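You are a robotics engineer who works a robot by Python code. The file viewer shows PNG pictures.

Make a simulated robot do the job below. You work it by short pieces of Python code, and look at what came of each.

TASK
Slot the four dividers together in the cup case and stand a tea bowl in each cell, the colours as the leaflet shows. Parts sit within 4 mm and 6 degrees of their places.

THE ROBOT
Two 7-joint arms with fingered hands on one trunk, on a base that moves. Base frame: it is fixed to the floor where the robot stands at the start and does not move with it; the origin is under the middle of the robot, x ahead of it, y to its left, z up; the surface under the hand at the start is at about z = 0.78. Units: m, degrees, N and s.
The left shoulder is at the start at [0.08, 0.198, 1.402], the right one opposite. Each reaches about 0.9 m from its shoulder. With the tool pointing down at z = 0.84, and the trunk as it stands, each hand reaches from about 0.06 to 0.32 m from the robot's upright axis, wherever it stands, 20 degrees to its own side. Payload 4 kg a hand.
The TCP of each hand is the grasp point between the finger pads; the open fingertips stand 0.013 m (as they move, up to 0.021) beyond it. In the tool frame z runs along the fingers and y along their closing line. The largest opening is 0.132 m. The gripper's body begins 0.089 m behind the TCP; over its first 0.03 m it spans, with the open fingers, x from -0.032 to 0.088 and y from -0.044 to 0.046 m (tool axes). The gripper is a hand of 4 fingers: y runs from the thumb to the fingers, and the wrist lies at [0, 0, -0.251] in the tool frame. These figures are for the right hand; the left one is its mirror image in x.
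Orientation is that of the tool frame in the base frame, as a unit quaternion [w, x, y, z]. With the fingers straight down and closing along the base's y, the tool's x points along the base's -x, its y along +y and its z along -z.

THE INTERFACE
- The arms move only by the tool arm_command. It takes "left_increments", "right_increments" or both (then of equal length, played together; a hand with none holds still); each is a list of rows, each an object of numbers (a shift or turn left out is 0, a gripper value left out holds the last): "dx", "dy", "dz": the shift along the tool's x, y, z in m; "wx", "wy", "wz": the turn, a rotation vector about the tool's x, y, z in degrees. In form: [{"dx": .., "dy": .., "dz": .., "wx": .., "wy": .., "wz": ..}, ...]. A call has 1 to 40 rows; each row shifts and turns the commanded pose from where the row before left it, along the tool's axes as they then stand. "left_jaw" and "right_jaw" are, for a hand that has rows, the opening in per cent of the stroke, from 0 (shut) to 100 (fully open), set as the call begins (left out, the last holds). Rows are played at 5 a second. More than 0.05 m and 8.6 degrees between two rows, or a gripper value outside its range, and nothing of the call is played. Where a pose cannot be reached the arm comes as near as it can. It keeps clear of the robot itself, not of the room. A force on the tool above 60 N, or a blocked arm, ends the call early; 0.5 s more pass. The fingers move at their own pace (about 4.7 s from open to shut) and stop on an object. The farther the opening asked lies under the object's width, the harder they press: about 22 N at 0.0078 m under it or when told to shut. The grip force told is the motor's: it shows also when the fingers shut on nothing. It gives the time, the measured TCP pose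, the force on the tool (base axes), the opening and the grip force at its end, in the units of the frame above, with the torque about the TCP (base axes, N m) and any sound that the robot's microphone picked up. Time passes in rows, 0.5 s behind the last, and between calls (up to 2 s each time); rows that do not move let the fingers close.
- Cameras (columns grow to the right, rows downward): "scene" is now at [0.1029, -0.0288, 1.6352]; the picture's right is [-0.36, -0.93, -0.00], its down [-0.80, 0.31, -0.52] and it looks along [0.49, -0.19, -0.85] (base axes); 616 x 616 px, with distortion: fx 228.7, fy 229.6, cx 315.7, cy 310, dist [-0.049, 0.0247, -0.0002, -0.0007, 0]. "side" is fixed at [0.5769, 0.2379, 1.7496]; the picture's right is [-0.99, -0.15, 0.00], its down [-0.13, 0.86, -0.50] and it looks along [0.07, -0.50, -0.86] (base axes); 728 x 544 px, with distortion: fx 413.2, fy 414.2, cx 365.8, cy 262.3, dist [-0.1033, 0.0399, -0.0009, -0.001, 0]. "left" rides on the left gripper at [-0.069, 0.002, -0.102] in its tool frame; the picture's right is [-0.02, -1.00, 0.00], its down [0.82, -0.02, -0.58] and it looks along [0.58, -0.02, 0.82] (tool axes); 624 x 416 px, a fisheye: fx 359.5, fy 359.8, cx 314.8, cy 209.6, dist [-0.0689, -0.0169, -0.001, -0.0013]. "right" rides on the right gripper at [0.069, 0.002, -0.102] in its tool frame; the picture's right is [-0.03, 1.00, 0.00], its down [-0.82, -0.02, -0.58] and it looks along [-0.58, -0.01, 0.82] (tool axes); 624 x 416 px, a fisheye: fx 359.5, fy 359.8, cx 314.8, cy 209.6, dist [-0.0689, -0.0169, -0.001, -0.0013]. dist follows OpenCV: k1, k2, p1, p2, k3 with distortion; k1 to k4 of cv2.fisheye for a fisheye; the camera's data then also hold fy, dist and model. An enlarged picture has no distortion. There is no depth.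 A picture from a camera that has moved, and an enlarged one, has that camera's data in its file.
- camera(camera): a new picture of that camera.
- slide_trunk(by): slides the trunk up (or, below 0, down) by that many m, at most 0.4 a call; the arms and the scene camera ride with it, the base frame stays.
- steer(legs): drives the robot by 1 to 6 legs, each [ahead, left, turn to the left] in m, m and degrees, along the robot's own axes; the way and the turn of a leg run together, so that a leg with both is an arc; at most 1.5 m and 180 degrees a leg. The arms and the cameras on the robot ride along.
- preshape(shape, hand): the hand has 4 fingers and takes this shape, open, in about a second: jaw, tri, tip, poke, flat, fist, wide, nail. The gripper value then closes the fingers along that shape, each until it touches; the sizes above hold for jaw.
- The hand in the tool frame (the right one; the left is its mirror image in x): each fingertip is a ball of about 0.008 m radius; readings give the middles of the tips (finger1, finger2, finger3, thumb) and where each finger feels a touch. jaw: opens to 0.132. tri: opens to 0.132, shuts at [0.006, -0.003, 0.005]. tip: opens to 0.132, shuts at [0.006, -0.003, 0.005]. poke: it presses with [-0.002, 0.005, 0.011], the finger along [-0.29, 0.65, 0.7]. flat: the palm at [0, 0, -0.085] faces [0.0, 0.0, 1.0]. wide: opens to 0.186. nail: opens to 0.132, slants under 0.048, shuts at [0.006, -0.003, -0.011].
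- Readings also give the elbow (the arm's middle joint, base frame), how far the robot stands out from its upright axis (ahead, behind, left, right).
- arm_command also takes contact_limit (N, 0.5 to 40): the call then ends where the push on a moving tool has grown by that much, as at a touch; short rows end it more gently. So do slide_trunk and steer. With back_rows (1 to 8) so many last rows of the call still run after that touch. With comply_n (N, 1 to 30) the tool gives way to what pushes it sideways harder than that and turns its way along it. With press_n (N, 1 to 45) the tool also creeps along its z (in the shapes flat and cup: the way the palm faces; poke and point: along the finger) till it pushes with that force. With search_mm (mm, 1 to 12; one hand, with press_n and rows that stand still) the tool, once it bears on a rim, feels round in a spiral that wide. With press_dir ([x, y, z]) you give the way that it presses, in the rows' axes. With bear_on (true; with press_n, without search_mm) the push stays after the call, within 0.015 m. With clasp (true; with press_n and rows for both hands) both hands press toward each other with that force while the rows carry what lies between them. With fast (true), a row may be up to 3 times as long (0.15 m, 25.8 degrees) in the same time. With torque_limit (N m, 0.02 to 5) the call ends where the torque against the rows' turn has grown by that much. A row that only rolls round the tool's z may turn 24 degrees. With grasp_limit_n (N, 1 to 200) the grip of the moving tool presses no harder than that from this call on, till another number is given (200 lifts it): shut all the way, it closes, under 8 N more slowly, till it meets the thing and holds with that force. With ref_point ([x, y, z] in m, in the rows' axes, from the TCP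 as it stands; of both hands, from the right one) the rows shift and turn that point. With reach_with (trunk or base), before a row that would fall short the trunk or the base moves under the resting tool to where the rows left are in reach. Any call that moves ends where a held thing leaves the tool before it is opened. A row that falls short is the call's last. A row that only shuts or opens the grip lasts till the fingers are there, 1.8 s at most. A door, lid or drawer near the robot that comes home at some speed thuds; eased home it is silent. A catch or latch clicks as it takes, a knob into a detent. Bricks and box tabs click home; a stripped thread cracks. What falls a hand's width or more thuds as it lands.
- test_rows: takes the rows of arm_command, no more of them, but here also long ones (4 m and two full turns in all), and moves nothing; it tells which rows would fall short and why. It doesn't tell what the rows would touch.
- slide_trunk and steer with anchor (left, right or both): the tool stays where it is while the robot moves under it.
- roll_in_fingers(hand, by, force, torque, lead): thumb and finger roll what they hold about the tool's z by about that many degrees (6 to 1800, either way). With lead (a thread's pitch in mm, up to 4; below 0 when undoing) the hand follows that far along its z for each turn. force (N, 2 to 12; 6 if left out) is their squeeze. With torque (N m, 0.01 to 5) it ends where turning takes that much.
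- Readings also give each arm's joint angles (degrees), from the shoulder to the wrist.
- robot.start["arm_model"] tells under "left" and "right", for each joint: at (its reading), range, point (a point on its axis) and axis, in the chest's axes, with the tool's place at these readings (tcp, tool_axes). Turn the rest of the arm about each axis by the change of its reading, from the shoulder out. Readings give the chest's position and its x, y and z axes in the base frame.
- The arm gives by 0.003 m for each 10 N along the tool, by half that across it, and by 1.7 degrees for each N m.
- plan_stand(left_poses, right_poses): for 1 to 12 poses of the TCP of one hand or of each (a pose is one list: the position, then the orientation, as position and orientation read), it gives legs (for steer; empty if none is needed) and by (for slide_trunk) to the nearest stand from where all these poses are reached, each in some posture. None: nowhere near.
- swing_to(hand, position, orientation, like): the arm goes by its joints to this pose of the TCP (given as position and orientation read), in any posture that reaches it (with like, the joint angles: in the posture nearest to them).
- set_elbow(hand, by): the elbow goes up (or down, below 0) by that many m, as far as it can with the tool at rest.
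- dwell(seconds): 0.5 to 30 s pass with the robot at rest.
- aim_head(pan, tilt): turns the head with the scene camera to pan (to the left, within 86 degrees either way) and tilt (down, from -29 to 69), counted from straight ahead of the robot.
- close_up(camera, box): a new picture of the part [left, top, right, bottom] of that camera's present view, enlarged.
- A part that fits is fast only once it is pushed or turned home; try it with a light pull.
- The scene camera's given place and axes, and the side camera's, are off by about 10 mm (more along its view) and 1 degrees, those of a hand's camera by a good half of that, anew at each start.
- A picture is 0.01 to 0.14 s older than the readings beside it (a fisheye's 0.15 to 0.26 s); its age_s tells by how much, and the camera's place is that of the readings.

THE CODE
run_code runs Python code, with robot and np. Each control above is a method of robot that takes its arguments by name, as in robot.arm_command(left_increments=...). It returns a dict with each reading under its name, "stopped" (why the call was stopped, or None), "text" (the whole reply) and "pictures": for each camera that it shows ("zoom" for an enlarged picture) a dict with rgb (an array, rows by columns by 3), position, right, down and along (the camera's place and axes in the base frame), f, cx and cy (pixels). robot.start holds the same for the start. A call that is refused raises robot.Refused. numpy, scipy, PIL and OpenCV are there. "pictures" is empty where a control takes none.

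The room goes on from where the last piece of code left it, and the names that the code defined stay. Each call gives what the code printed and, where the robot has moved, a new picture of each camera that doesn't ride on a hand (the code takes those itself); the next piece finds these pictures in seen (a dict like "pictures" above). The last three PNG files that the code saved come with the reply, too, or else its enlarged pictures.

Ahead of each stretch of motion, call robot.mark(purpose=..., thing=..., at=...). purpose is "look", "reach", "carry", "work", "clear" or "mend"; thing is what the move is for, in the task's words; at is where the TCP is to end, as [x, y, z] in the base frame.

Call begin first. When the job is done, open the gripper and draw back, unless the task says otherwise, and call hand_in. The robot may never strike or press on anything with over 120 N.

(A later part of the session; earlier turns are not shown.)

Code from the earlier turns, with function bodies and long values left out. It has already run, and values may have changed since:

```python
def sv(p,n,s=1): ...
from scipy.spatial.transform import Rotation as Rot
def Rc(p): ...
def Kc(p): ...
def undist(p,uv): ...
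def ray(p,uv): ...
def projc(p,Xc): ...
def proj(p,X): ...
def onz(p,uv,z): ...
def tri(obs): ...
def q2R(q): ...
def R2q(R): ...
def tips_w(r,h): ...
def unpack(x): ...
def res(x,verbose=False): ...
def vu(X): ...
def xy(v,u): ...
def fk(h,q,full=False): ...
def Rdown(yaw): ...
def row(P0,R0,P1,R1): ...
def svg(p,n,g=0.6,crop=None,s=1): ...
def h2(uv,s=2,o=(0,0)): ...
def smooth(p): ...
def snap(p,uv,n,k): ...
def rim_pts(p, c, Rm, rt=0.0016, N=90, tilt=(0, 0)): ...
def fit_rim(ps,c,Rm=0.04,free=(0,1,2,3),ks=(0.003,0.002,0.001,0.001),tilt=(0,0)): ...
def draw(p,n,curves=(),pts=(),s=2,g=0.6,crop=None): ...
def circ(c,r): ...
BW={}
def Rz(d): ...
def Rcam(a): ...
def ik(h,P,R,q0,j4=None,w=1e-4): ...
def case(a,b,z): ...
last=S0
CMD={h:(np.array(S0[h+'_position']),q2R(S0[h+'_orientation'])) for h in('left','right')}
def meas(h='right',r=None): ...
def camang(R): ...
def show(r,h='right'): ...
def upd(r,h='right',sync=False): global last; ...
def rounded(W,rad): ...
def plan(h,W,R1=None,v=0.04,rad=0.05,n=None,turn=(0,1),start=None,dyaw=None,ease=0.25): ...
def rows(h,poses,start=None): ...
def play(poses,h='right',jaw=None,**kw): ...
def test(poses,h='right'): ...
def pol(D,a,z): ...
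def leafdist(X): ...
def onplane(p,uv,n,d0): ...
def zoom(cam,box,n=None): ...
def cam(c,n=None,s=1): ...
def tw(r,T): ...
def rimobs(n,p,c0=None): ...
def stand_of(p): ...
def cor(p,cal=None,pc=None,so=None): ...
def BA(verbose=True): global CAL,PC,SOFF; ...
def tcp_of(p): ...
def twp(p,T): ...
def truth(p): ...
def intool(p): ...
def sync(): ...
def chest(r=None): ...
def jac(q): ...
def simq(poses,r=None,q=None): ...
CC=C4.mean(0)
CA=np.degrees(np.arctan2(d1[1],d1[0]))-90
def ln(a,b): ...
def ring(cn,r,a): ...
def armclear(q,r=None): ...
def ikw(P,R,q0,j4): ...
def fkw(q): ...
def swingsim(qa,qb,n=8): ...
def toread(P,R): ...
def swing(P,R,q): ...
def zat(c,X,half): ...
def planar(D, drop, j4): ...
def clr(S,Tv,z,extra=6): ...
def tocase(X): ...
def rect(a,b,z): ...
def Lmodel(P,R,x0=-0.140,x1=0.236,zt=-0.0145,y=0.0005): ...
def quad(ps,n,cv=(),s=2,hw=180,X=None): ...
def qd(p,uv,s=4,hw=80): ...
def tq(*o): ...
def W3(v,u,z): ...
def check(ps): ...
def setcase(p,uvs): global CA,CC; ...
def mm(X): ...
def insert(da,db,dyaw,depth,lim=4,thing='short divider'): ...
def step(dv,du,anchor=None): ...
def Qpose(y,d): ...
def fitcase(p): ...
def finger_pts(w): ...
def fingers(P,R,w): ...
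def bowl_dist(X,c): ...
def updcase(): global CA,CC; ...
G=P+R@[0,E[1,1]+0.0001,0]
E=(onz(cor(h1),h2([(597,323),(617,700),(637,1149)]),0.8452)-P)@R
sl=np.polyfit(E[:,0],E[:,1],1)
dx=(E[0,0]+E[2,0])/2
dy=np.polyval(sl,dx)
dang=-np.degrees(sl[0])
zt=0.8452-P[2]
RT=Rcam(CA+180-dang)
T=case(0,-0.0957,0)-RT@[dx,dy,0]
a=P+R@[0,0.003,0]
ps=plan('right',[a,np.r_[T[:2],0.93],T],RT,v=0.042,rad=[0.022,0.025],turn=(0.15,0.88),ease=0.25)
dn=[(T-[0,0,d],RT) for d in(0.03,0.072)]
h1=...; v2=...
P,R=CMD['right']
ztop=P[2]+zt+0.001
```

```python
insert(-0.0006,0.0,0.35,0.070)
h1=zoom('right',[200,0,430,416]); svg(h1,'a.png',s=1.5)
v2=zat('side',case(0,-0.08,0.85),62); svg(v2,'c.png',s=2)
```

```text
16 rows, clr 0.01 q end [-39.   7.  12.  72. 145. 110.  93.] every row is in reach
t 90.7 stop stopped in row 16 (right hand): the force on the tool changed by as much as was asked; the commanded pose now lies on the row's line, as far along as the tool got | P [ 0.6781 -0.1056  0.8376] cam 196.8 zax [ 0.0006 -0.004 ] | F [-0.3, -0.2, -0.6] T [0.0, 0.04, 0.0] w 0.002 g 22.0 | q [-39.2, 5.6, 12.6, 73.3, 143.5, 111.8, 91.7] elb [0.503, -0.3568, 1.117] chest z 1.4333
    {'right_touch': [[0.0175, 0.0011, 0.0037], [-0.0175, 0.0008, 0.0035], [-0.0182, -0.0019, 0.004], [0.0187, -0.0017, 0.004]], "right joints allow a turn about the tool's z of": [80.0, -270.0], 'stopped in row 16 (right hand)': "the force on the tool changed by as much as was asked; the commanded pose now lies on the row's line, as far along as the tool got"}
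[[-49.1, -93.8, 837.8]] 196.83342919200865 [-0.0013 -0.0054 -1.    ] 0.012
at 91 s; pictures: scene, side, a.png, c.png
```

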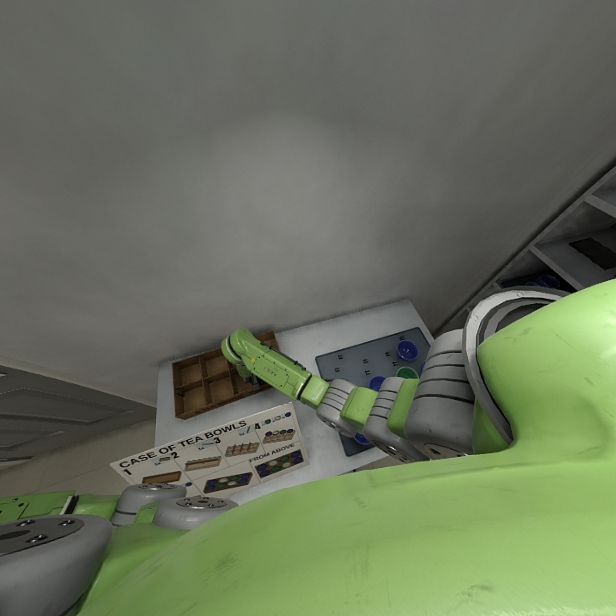

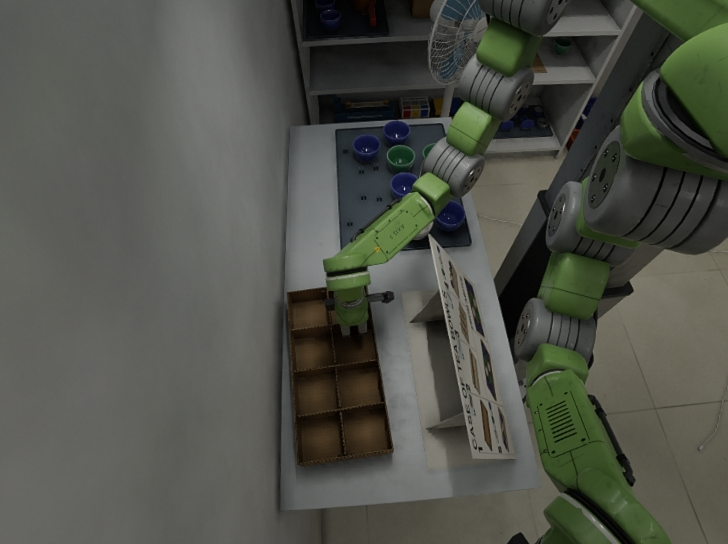

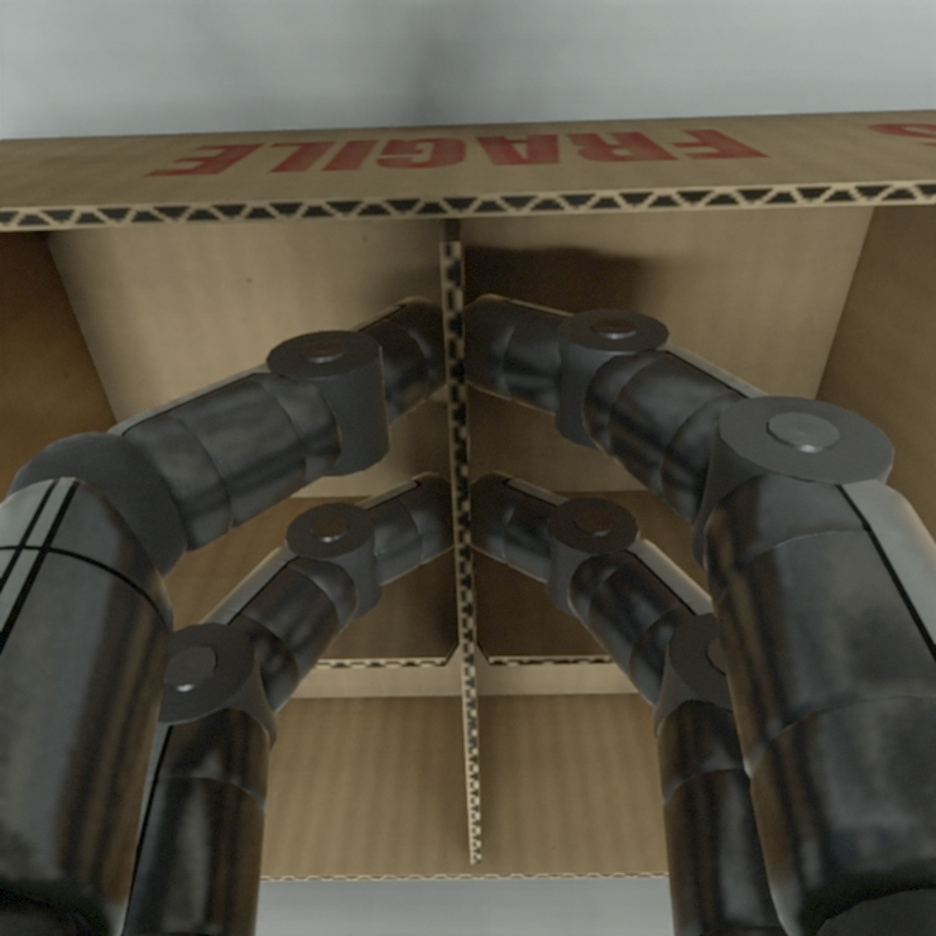

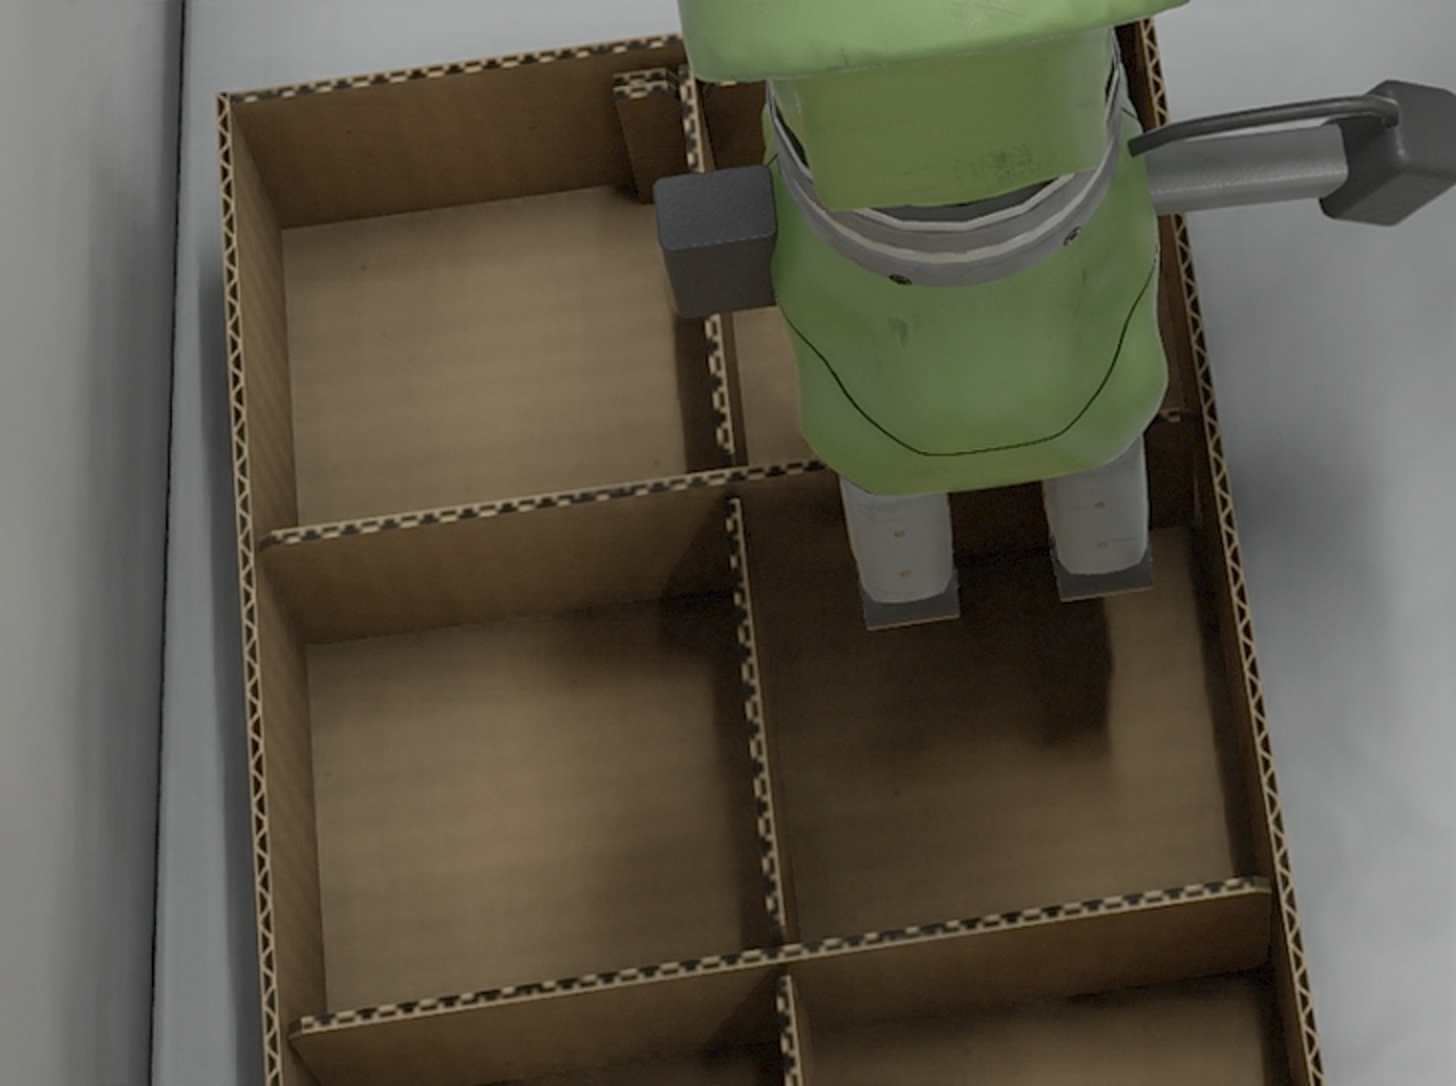

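```python
from scipy.optimize import brentq
def finger_pts(w):
    t=np.array([w/2+0.008,0.005]); b=np.array([0.030,-0.087]); Ls=np.array([0.047,0.034,0.0226])
    def ch(f): a=np.array([0,f,1.66*f]); return np.cumsum(np.c_[-Ls*np.sin(a),Ls*np.cos(a)],0)
    f=brentq(lambda f:np.linalg.norm(ch(f)[-1])-np.linalg.norm(t-b),0,1.5); c=ch(f)
    th=np.arctan2(*(t-b))-np.arctan2(*c[-1]); Rm_=np.array([[np.cos(th),np.sin(th)],[-np.sin(th),np.cos(th)]]); c=c@Rm_.T+b
    return np.r_[np.linspace(c[2],c[1],16),np.linspace(c[1],c[0],10)[1:]]
for w in(0.016,0.083,0.132): f=finger_pts(w); print(w,f[0],f[15],f[-1])
def boxdist(X,lo,hi): return np.linalg.norm(np.maximum(0,np.maximum(lo-X,X-hi)),axis=1)
BOX=[((.0943,-.1935,.78),(.0973,.1935,.847)),((-.0973,-.1935,.78),(-.0943,.1935,.847)),((-.0973,.1905,.78),(.0973,.1935,.847)),((-.0973,-.1935,.78),(.0973,-.1905,.847)),((-.0015,-.19,.78),(.0015,.19,.842)),((-.016,.1845,.78),(.016,.19,.837)),((-.016,-.19,.78),(.016,-.1845,.837))]+[((-.093,b-.0015,.78),(.093,b+.0015,.842)) for b in(-.0955,0,.0955)]
BOX=[(np.array(a),np.array(b)) for a,b in BOX]
def Rtilt(a,tau): return Rcam(a)@Rot.from_euler('y',-tau,degrees=True).as_matrix()
print(Rtilt(0,25)[:,0])
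def grip_pose(c,a,tau,dep,de):
    R=Rtilt(a,tau); Q=np.array(c)-[0,0,dep]-de*np.array([np.cos(np.radians(a)),np.sin(np.radians(a)),0]); return Q-R@[0.018,0,0.005],R
def cellclr(cell,a,tau,dep,de,drop,w):
    P,R=grip_pose(np.r_[cell,0.8383+drop],a,tau,dep,de)
    return [round(1000*(min(boxdist(f,*b).min() for b in BOX)-0.008),1) for f in fingers(P,R,w)]
for tau in(15,20,25):
  for de in(0,0.002,0.004):
    print(tau,de,[(d,list(map(float,cellclr((.0479,-.1437),135,tau,0.003,de,d/1000,0.083)))) for d in(0,2,4,6)])
```

```text
0.016 [0.016 0.005] [ 0.0324 -0.0105] [ 0.0445 -0.0423]
0.083 [0.0495 0.005 ] [ 0.0587 -0.0156] [ 0.0585 -0.0496]
0.132 [0.074 0.005] [ 0.0697 -0.0172] [ 0.0576 -0.049 ]
[ 0.9063  0.     -0.4226]
15 0 [(0, [-0.7, 2.2, 1.8, -2.5]), (2, [0.3, 2.2, 1.8, -2.2]), (4, [1.2, 2.3, 1.9, -1.8]), (6, [2.1, 2.8, 2.4, -0.8])]
15 0.002 [(0, [0.3, 3.6, 3.2, -3.9]), (2, [0.6, 3.6, 3.2, -3.6]), (4, [0.9, 3.7, 3.3, -3.0]), (6, [1.1, 4.2, 3.8, -1.9])]
15 0.004 [(0, [-1.1, 5.0, 4.6, -5.2]), (2, [-0.8, 5.0, 4.6, -5.0]), (4, [-0.5, 5.1, 4.7, -4.2]), (6, [-0.3, 5.5, 5.1, -2.8])]
20 0 [(0, [-1.4, 1.5, 1.1, -2.3]), (2, [-0.3, 1.9, 1.5, -2.2]), (4, [0.7, 2.6, 2.2, -1.8]), (6, [1.7, 3.6, 3.3, -0.8])]
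20 0.002 [(0, [-0.1, 3.0, 2.6, -3.7]), (2, [0.9, 3.2, 2.9, -3.6]), (4, [1.4, 3.9, 3.5, -3.0]), (6, [1.5, 4.8, 4.4, -1.9])]
20 0.004 [(0, [-0.3, 4.4, 4.0, -5.1]), (2, [-0.2, 4.6, 4.2, -5.0]), (4, [-0.0, 5.2, 4.8, -4.2]), (6, [0.1, 6.0, 5.7, -2.8])]
25 0 [(0, [-2.1, 1.4, 1.0, -2.3]), (2, [-1.0, 2.3, 1.9, -2.2]), (4, [0.2, 3.5, 3.2, -1.8]), (6, [1.3, 4.9, 4.6, -0.8])]
25 0.002 [(0, [-0.9, 2.7, 2.3, -3.6]), (2, [0.2, 3.5, 3.1, -3.6]), (4, [1.4, 4.6, 4.3, -3.0]), (6, [1.9, 5.9, 5.6, -1.9])]
25 0.004 [(0, [0.3, 4.0, 3.6, -5.1]), (2, [0.4, 4.8, 4.4, -5.0]), (4, [0.4, 5.7, 5.4, -4.2]), (6, [0.5, 6.9, 6.6, -2.8])]
at 91 s; pictures: none, as the robot has not moved
```

```python
from functools import lru_cache
finger_pts=lru_cache(None)(finger_pts)
CELL={f'{r}{j+1}':(a,b) for r,a in(('f',.0479),('n',-.0479)) for j,b in enumerate((.1435,.04775,-.04775,-.1435))}
def cellclr(cell,a,tau,dep,de,drop,w,others=()):
    P,R=grip_pose(np.r_[cell,0.8383+drop],a,tau,dep,de); F=fingers(P,R,w); F+=fingers(P,R,0.076)[1:3]
    X=np.concatenate(F); m=min(boxdist(X,*b).min() for b in BOX)-0.008
    for o in others: m=min(m,bowl_dist(X,np.r_[CELL[o],0.8383]).min())
    return m
def mindrop(cell,a,tau,dep,de,w,others,need=0.0005):
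    d=16
    while d>=0 and cellclr(cell,a,tau,dep,de,d/1000,w,others)>=need: d-=1
    return d+1
order=['f4','f3','f2','f1','n1','n2','n3','n4']
for i,n in enumerate(order):
    oth=[o for o in order[:i] if np.linalg.norm(np.subtract(CELL[o],CELL[n]))<0.1]
    print(n)
    for a in(45,135,225,315):
        print('   ',a,[(tau,[mindrop(CELL[n],a,tau,0.0025,de,0.083,oth) for de in(0,0.0015,0.003)]) for tau in(0,8,14,20,26)])
```

```text
f4
    45 [(0, [15, 5, 9]), (8, [10, 4, 6]), (14, [8, 6, 4]), (20, [9, 7, 6]), (26, [10, 9, 7])]
    135 [(0, [15, 9, 11]), (8, [10, 9, 9]), (14, [8, 9, 9]), (20, [8, 9, 9]), (26, [8, 9, 9])]
    225 [(0, [7, 7, 11]), (8, [8, 4, 9]), (14, [7, 5, 7]), (20, [8, 6, 5]), (26, [9, 8, 6])]
    315 [(0, [8, 6, 6]), (8, [8, 6, 4]), (14, [8, 6, 4]), (20, [9, 7, 6]), (26, [10, 9, 7])]
f3
    45 [(0, [13, 13, 12]), (8, [8, 8, 7]), (14, [8, 6, 4]), (20, [9, 7, 6]), (26, [10, 9, 7])]
    135 [(0, [13, 13, 12]), (8, [8, 8, 9]), (14, [6, 4, 7]), (20, [4, 3, 2]), (26, [5, 4, 2])]
    225 [(0, [4, 7, 11]), (8, [8, 4, 9]), (14, [6, 1, 7]), (20, [4, 3, 2]), (26, [5, 4, 2])]
    315 [(0, [4, 3, 6]), (8, [6, 4, 5]), (14, [8, 6, 4]), (20, [9, 7, 6]), (26, [10, 9, 7])]
f2
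    45 [(0, [13, 13, 12]), (8, [8, 8, 7]), (14, [8, 6, 4]), (20, [9, 7, 6]), (26, [10, 9, 7])]
    135 [(0, [13, 13, 12]), (8, [8, 8, 9]), (14, [6, 4, 7]), (20, [4, 3, 2]), (26, [5, 4, 2])]
    225 [(0, [4, 7, 11]), (8, [8, 4, 9]), (14, [6, 1, 7]), (20, [4, 3, 2]), (26, [5, 4, 2])]
    315 [(0, [4, 3, 6]), (8, [6, 4, 5]), (14, [8, 6, 4]), (20, [9, 7, 6]), (26, [10, 9, 7])]
f1
    45 [(0, [13, 13, 12]), (8, [8, 8, 7]), (14, [8, 6, 4]), (20, [9, 7, 6]), (26, [10, 9, 7])]
    135 [(0, [13, 13, 12]), (8, [8, 8, 9]), (14, [7, 5, 7]), (20, [8, 6, 5]), (26, [9, 8, 6])]
    225 [(0, [15, 9, 11]), (8, [10, 9, 9]), (14, [8, 9, 9]), (20, [8, 9, 9]), (26, [8, 9, 9])]
    315 [(0, [15, 5, 9]), (8, [10, 4, 6]), (14, [8, 6, 4]), (20, [9, 7, 6]), (26, [10, 9, 7])]
n1
    45 [(0, [7, 7, 11]), (8, [8, 4, 9]), (14, [7, 5, 7]), (20, [8, 6, 5]), (26, [9, 8, 6])]
    135 [(0, [13, 13, 12]), (8, [8, 8, 7]), (14, [8, 6, 4]), (20, [9, 7, 6]), (26, [10, 9, 7])]
    225 [(0, [15, 13, 12]), (8, [10, 8, 7]), (14, [8, 6, 4]), (20, [9, 7, 6]), (26, [10, 9, 7])]
    315 [(0, [15, 9, 11]), (8, [10, 9, 9]), (14, [8, 9, 9]), (20, [8, 9, 9]), (26, [8, 9, 9])]
n2
    45 [(0, [4, 7, 11]), (8, [8, 4, 9]), (14, [6, 1, 7]), (20, [4, 3, 2]), (26, [5, 4, 2])]
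    135 [(0, [13, 13, 12]), (8, [8, 8, 7]), (14, [8, 6, 4]), (20, [9, 7, 6]), (26, [10, 9, 7])]
    225 [(0, [13, 13, 12]), (8, [8, 8, 7]), (14, [8, 6, 4]), (20, [9, 7, 6]), (26, [10, 9, 7])]
    315 [(0, [13, 13, 12]), (8, [8, 8, 9]), (14, [6, 4, 7]), (20, [4, 3, 2]), (26, [5, 4, 2])]
n3
    45 [(0, [4, 7, 11]), (8, [8, 4, 9]), (14, [6, 1, 7]), (20, [4, 3, 2]), (26, [5, 4, 2])]
    135 [(0, [13, 13, 12]), (8, [8, 8, 7]), (14, [8, 6, 4]), (20, [9, 7, 6]), (26, [10, 9, 7])]
    225 [(0, [13, 13, 12]), (8, [8, 8, 7]), (14, [8, 6, 4]), (20, [9, 7, 6]), (26, [10, 9, 7])]
    315 [(0, [13, 13, 12]), (8, [8, 8, 9]), (14, [6, 4, 7]), (20, [4, 3, 2]), (26, [5, 4, 2])]
n4
    45 [(0, [15, 9, 11]), (8, [10, 9, 9]), (14, [8, 9, 9]), (20, [8, 9, 9]), (26, [8, 9, 9])]
    135 [(0, [15, 13, 12]), (8, [10, 8, 7]), (14, [8, 6, 4]), (20, [9, 7, 6]), (26, [10, 9, 7])]
    225 [(0, [13, 13, 12]), (8, [8, 8, 7]), (14, [8, 6, 4]), (20, [9, 7, 6]), (26, [10, 9, 7])]
    315 [(0, [13, 13, 12]), (8, [8, 8, 9]), (14, [7, 5, 7]), (20, [8, 6, 5]), (26, [9, 8, 6])]
at 91 s; pictures: none, as the robot has not moved
```

```python
ONTRAY=set(BW)
for n in BW: BW[n][2]=0.8418
def trayclr(n,a,tau,w=0.096):
    P,R=grip_pose(BW[n],a,tau,0.003,0.002); X=np.concatenate(fingers(P,R,w)+fingers(P,R,0.076))
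    return min([bowl_dist(X,BW[o]).min() for o in ONTRAY if o!=n]+[0.05])
print([(a,round(1000*float(trayclr('Bl3',a,18)))) for a in range(150,330,15)])
TAU=18; DEP=0.003; DE=0.002
def goto_bowl(n,a,rel_jaw,thing_prev,via=(),dyaw=None,zc=0.925,release=True):
    P,R=CMD['right']; G,RG=grip_pose(BW[n],a,TAU,DEP,DE)
    ps=plan('right',[np.r_[P[:2],zc],*via,np.r_[G[:2],zc],G+[0,0,0.028]],RG,v=0.046,rad=[0.04]+[0.1]*len(via)+[0.04],turn=(0.1,0.92),ease=0.2,dyaw=dyaw)
    if not check(ps+[(G,RG)]): return False
    if release:
        robot.mark(purpose='clear',thing=thing_prev,at=np.r_[P[:2],0.9].tolist())
        play([(P,R)]*2,jaw=rel_jaw)
    robot.mark(purpose='reach',thing=NAME[n[0]],at=G.tolist())
    play(ps,jaw=0.097); return True
NAME={'B':'blue tea bowl','G':'green tea bowl','W':'white tea bowl'}
def lookbowl(c0,n='a.png',free=(0,1,2)):
    p=sync(); h=zoom('right',[110,0,520,330]); x,e,k=fit_rim([h],c0,0.0402,free=free,ks=(0.005,0.003,0.0015,0.001,0.001))
    P,R=CMD['right']; draw(h,n,[circ(x[:3],0.0402)]+fingers(P,R,round(last['right_width'],4)),s=1.5)
    print('rim',x[:3],'off',((x[:3]-c0)*1000).round(1),'tilt',np.degrees(x[4:]).round(1),'e',round(e,2),k,'in tool',(R.T@(x[:3]-P)*1000).round(1)); return x,h
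if goto_bowl('Bl3',200,0.014,'short divider'):
    x,h=lookbowl(BW['Bl3']); P,R=CMD['right']
    v3=zat('side',BW['Bl3']+[0,0,.02],45); draw(v3,'b.png',[circ(BW['Bl3'],0.0402)]+fingers(P-(x[:3]-BW['Bl3']),R,round(last['right_width'],4)))
    v,s=updcase(); svg(v,'c.png',s=2)
```

```text
[(150, 9), (165, 19), (180, 33), (195, 44), (210, 29), (225, 16), (240, 7), (255, 4), (270, 4), (285, 0), (300, 2), (315, 4)]
19 rows, clr 0.017 q end [ 63.  -9.  20.  82. 164. 103. -10.] every row is in reach
t 92.2 stop None | P [ 0.6782 -0.1053  0.839 ] cam 196.8 zax [ 0.0006 -0.004 ] | F [1.2, -0.6, 1.0] T [-0.03, -0.02, -0.02] w 0.0149 g 0.1 | q [-39.2, 5.5, 12.8, 73.5, 143.3, 112.1, 91.6] elb [0.503, -0.3568, 1.117] chest z 1.4322
    {'left_mean force': [-0.03, -0.11, 0.22], 'right_mean force': [0.03, 0.23, 0.15], "right joints allow a turn about the tool's z of": [80.0, -270.0]}
t 96.2 stop None | P [ 0.75   -0.6682  0.8756] cam 199.74 zax [0.2891 0.1127] | F [-1.0, 0.3, 0.7] T [-0.01, 0.01, 0.02] w 0.0935 g 0.0 | q [63.7, -11.1, 23.6, 84.7, 161.2, 110.3, -12.2] elb [0.4656, -0.4671, 1.1139] chest z 1.4326
    {"right joints allow a turn about the tool's z of": [180.0, -160.0]}
rim [ 0.7328 -0.6741  0.8372] off [-0.4 -2.4 -4.6] tilt [0. 0.] e 0.08 89 in tool [26.8 -0.9 31.4]
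case moved [0.4 0.2] 0.07 0.5 100
at 96 s; pictures: scene, side, a.png, b.png, c.png
```

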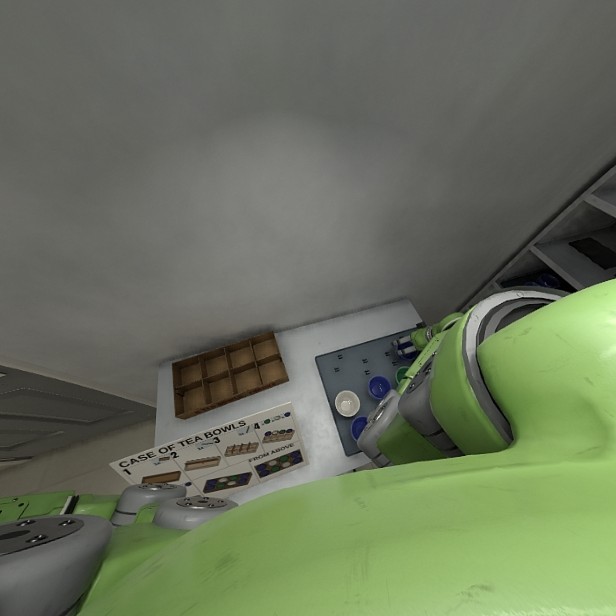

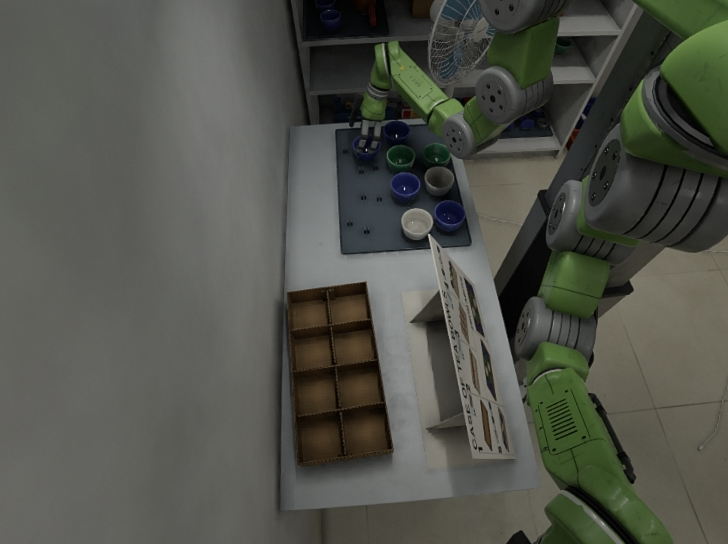

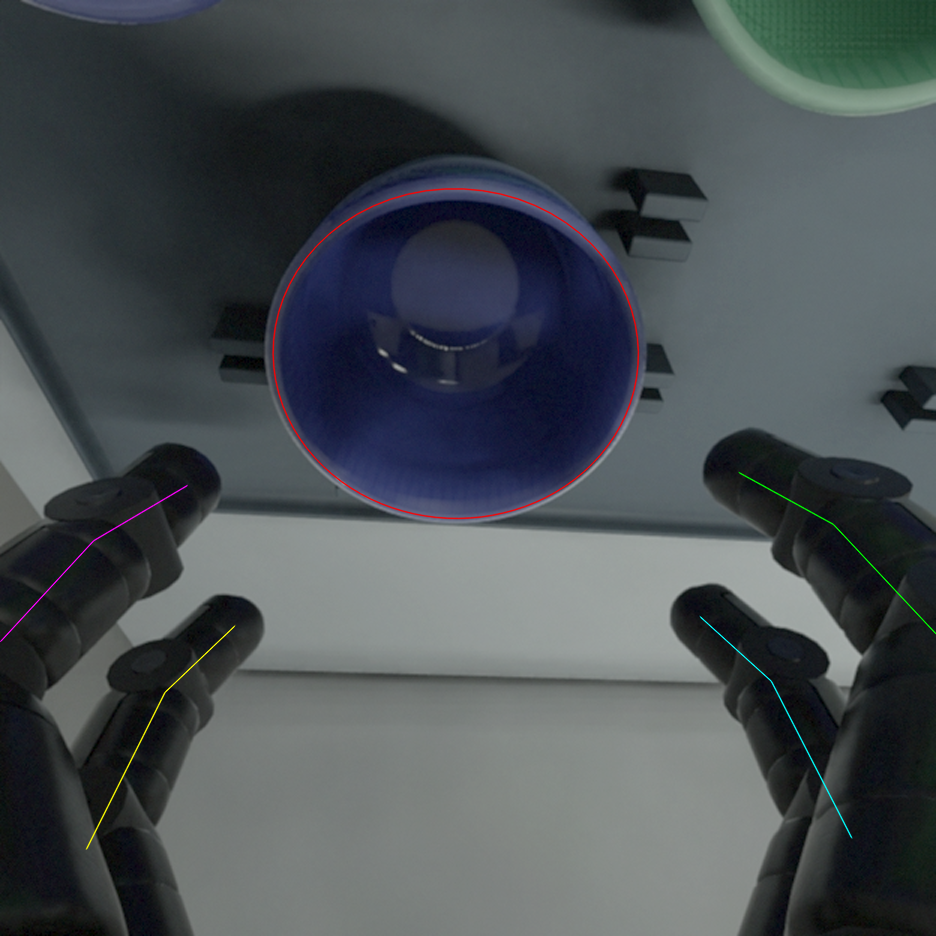

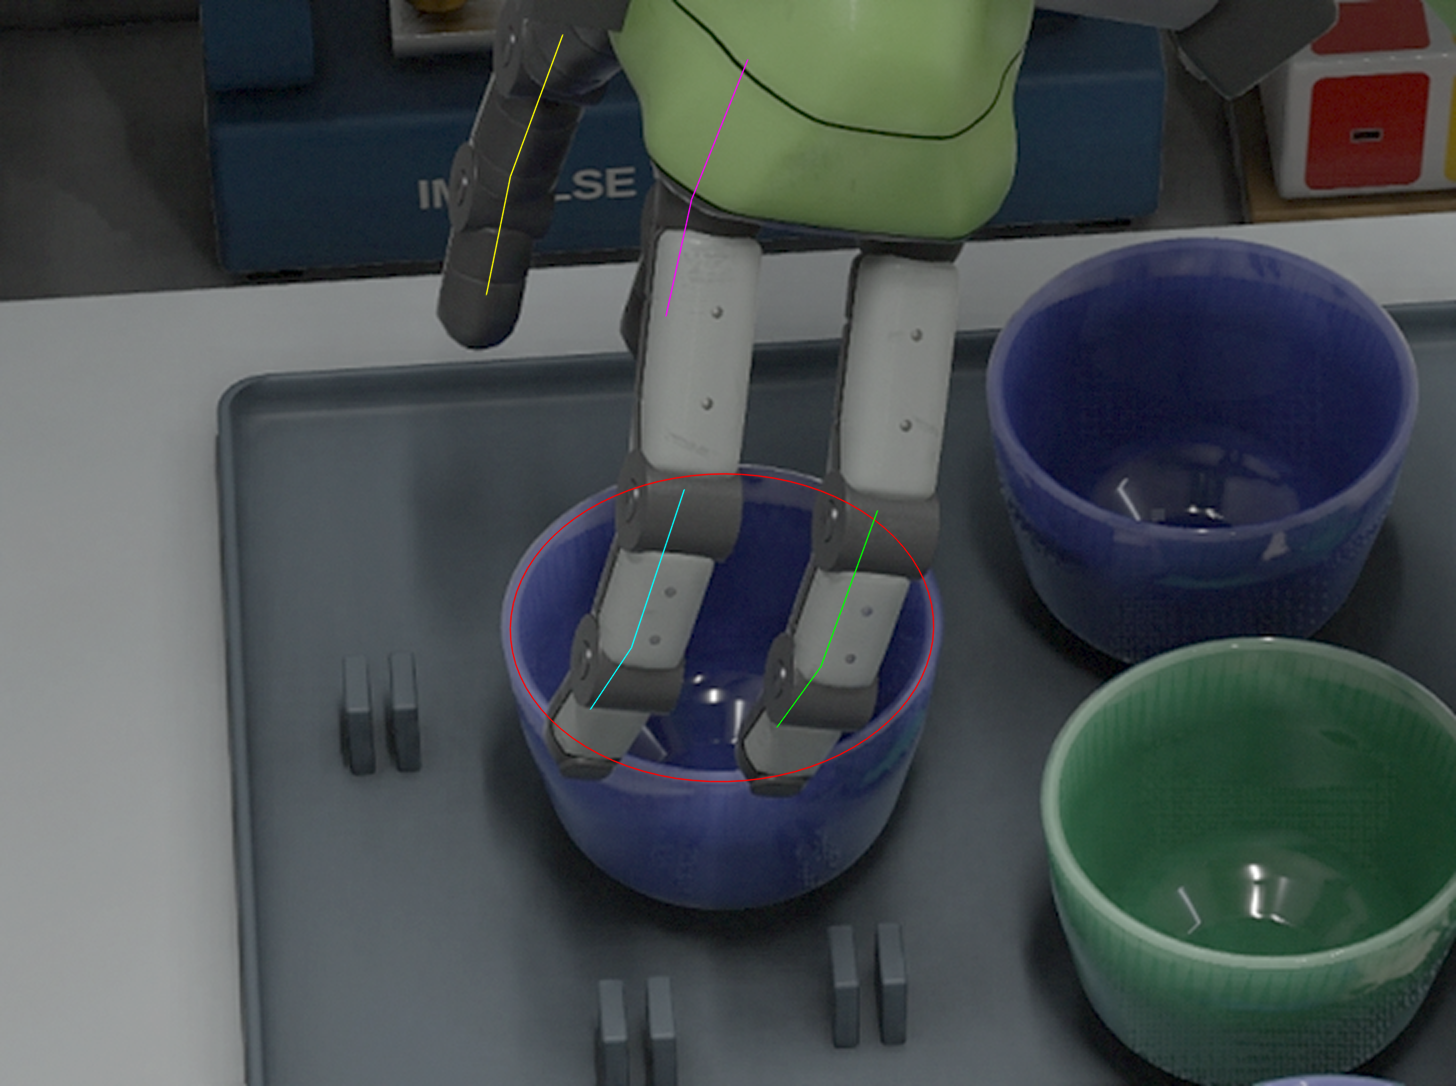

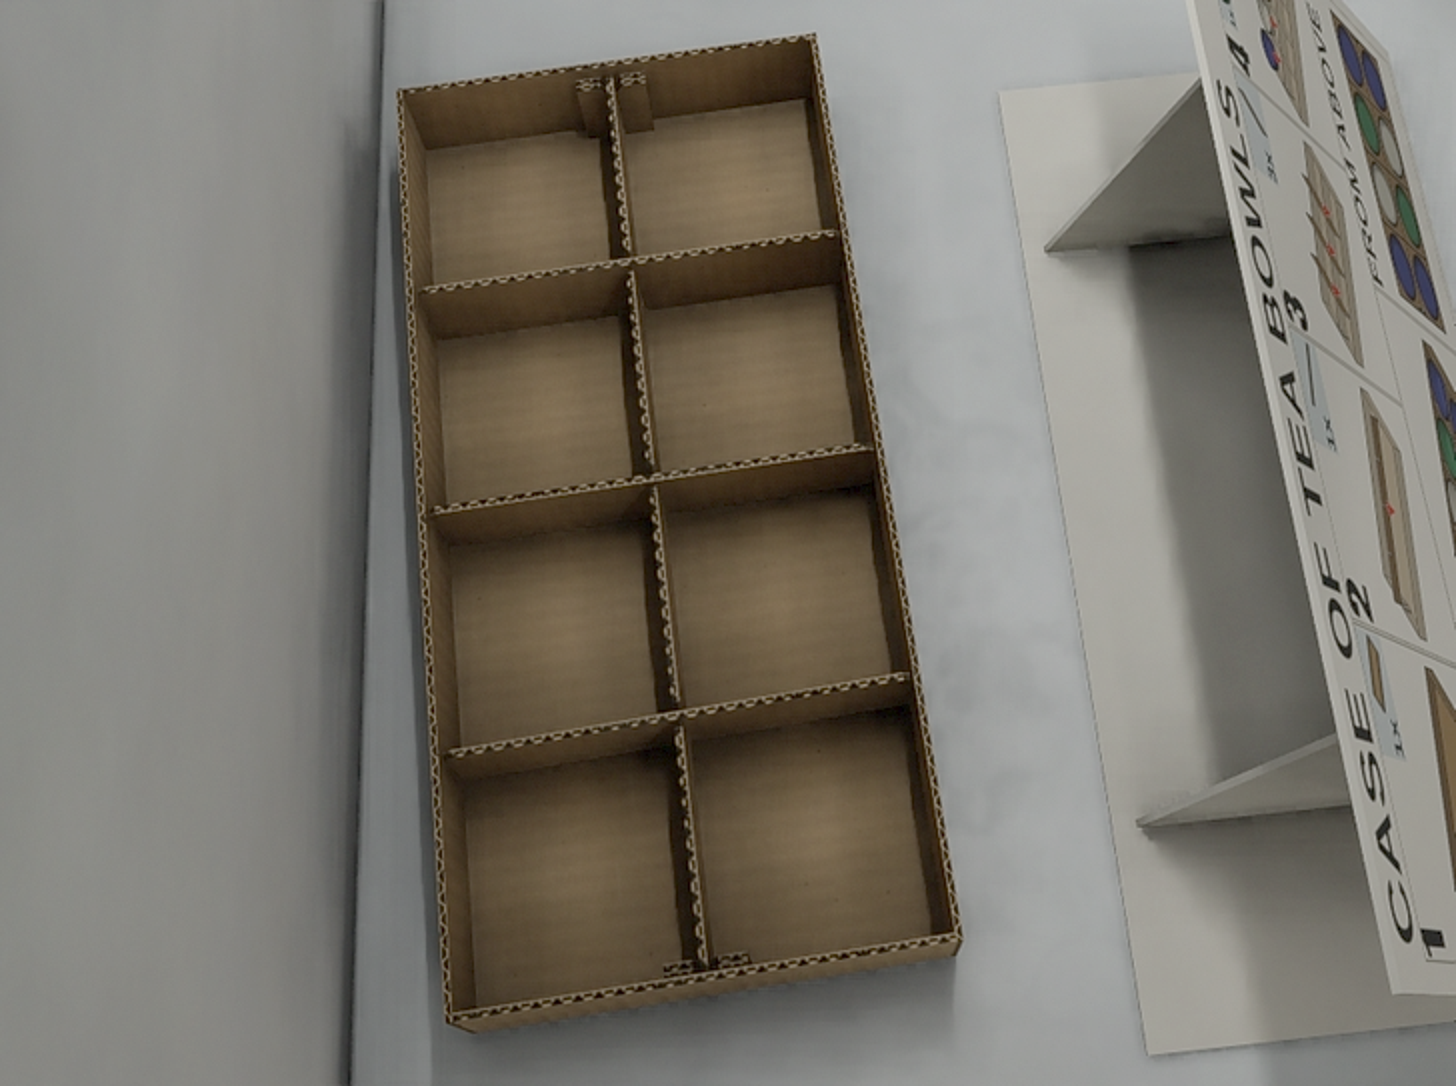

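```python
print(robot.camera(camera='right')['text'][:50])
def pinch(c,look=True):
    P,R=CMD['right']; G,RG=grip_pose(c,camang(R),TAU,DEP,DE)
    ps=plan('right',[G],RG,v=0.012); play(ps)
    r=play([ps[-1]]*2,jaw=0.071); print(r['right_fingertips'])
d=x[:3]-cor(h)['position']; c=x[:3]+d*(0.839-x[2])/d[2]; print(c)
pinch(c)
x,h=lookbowl(c,free=(0,1,2)); P,R=CMD['right']
v3=zat('side',BW['Bl3']+[0,0,.01],45); svg(v3,'b.png',s=2)
v1=zat('scene',BW['Bl3']+[0,0,.01],40); svg(v1,'c.png',s=2)
```

```text
taken
[ 0.7317 -0.6744  0.839 ]
t 97.3 stop None | P [ 0.7483 -0.6703  0.8462] cam 200.0 zax [0.2951 0.1   ] | F [-1.7, 0.2, 0.2] T [-0.02, 0.01, -0.03] w 0.0935 g 0.1 | q [63.8, -9.2, 19.3, 83.2, 164.2, 104.0, -10.6] elb [0.4677, -0.4661, 1.1063] chest z 1.4307
    {"right joints allow a turn about the tool's z of": [180.0, -160.0]}
t 98.6 stop None | P [ 0.7483 -0.6701  0.8462] cam 199.87 zax [0.2967 0.104 ] | F [0.3, -0.3, 0.3] T [-0.01, -0.05, -0.01] w 0.0627 g 3.5 | q [63.8, -9.3, 19.2, 83.3, 164.2, 104.1, -10.6] elb [0.4655, -0.4694, 1.106] chest z 1.4306
    {'left_mean force': [-0.18, 0.07, 0.17], 'right_mean force': [-0.1, 0.34, -0.08], 'right_touch': [[0.0188, 0.0411, 0.0041], None, None, [0.0171, -0.0398, 0.003]], "right joints allow a turn about the tool's z of": [180.0, -160.0]}
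[[0.0181, 0.0452, 0.0046], [-0.018, 0.0261, 0.0042], [-0.0174, -0.0247, 0.0041], [0.0183, -0.0445, 0.0051]]
rim [ 0.7321 -0.6742  0.8404] off [0.4 0.3 1.4] tilt [0. 0.] e 0.25 88 in tool [18.1  0.4  0.3]
at 99 s; pictures: scene, side, a.png, b.png, c.png
```

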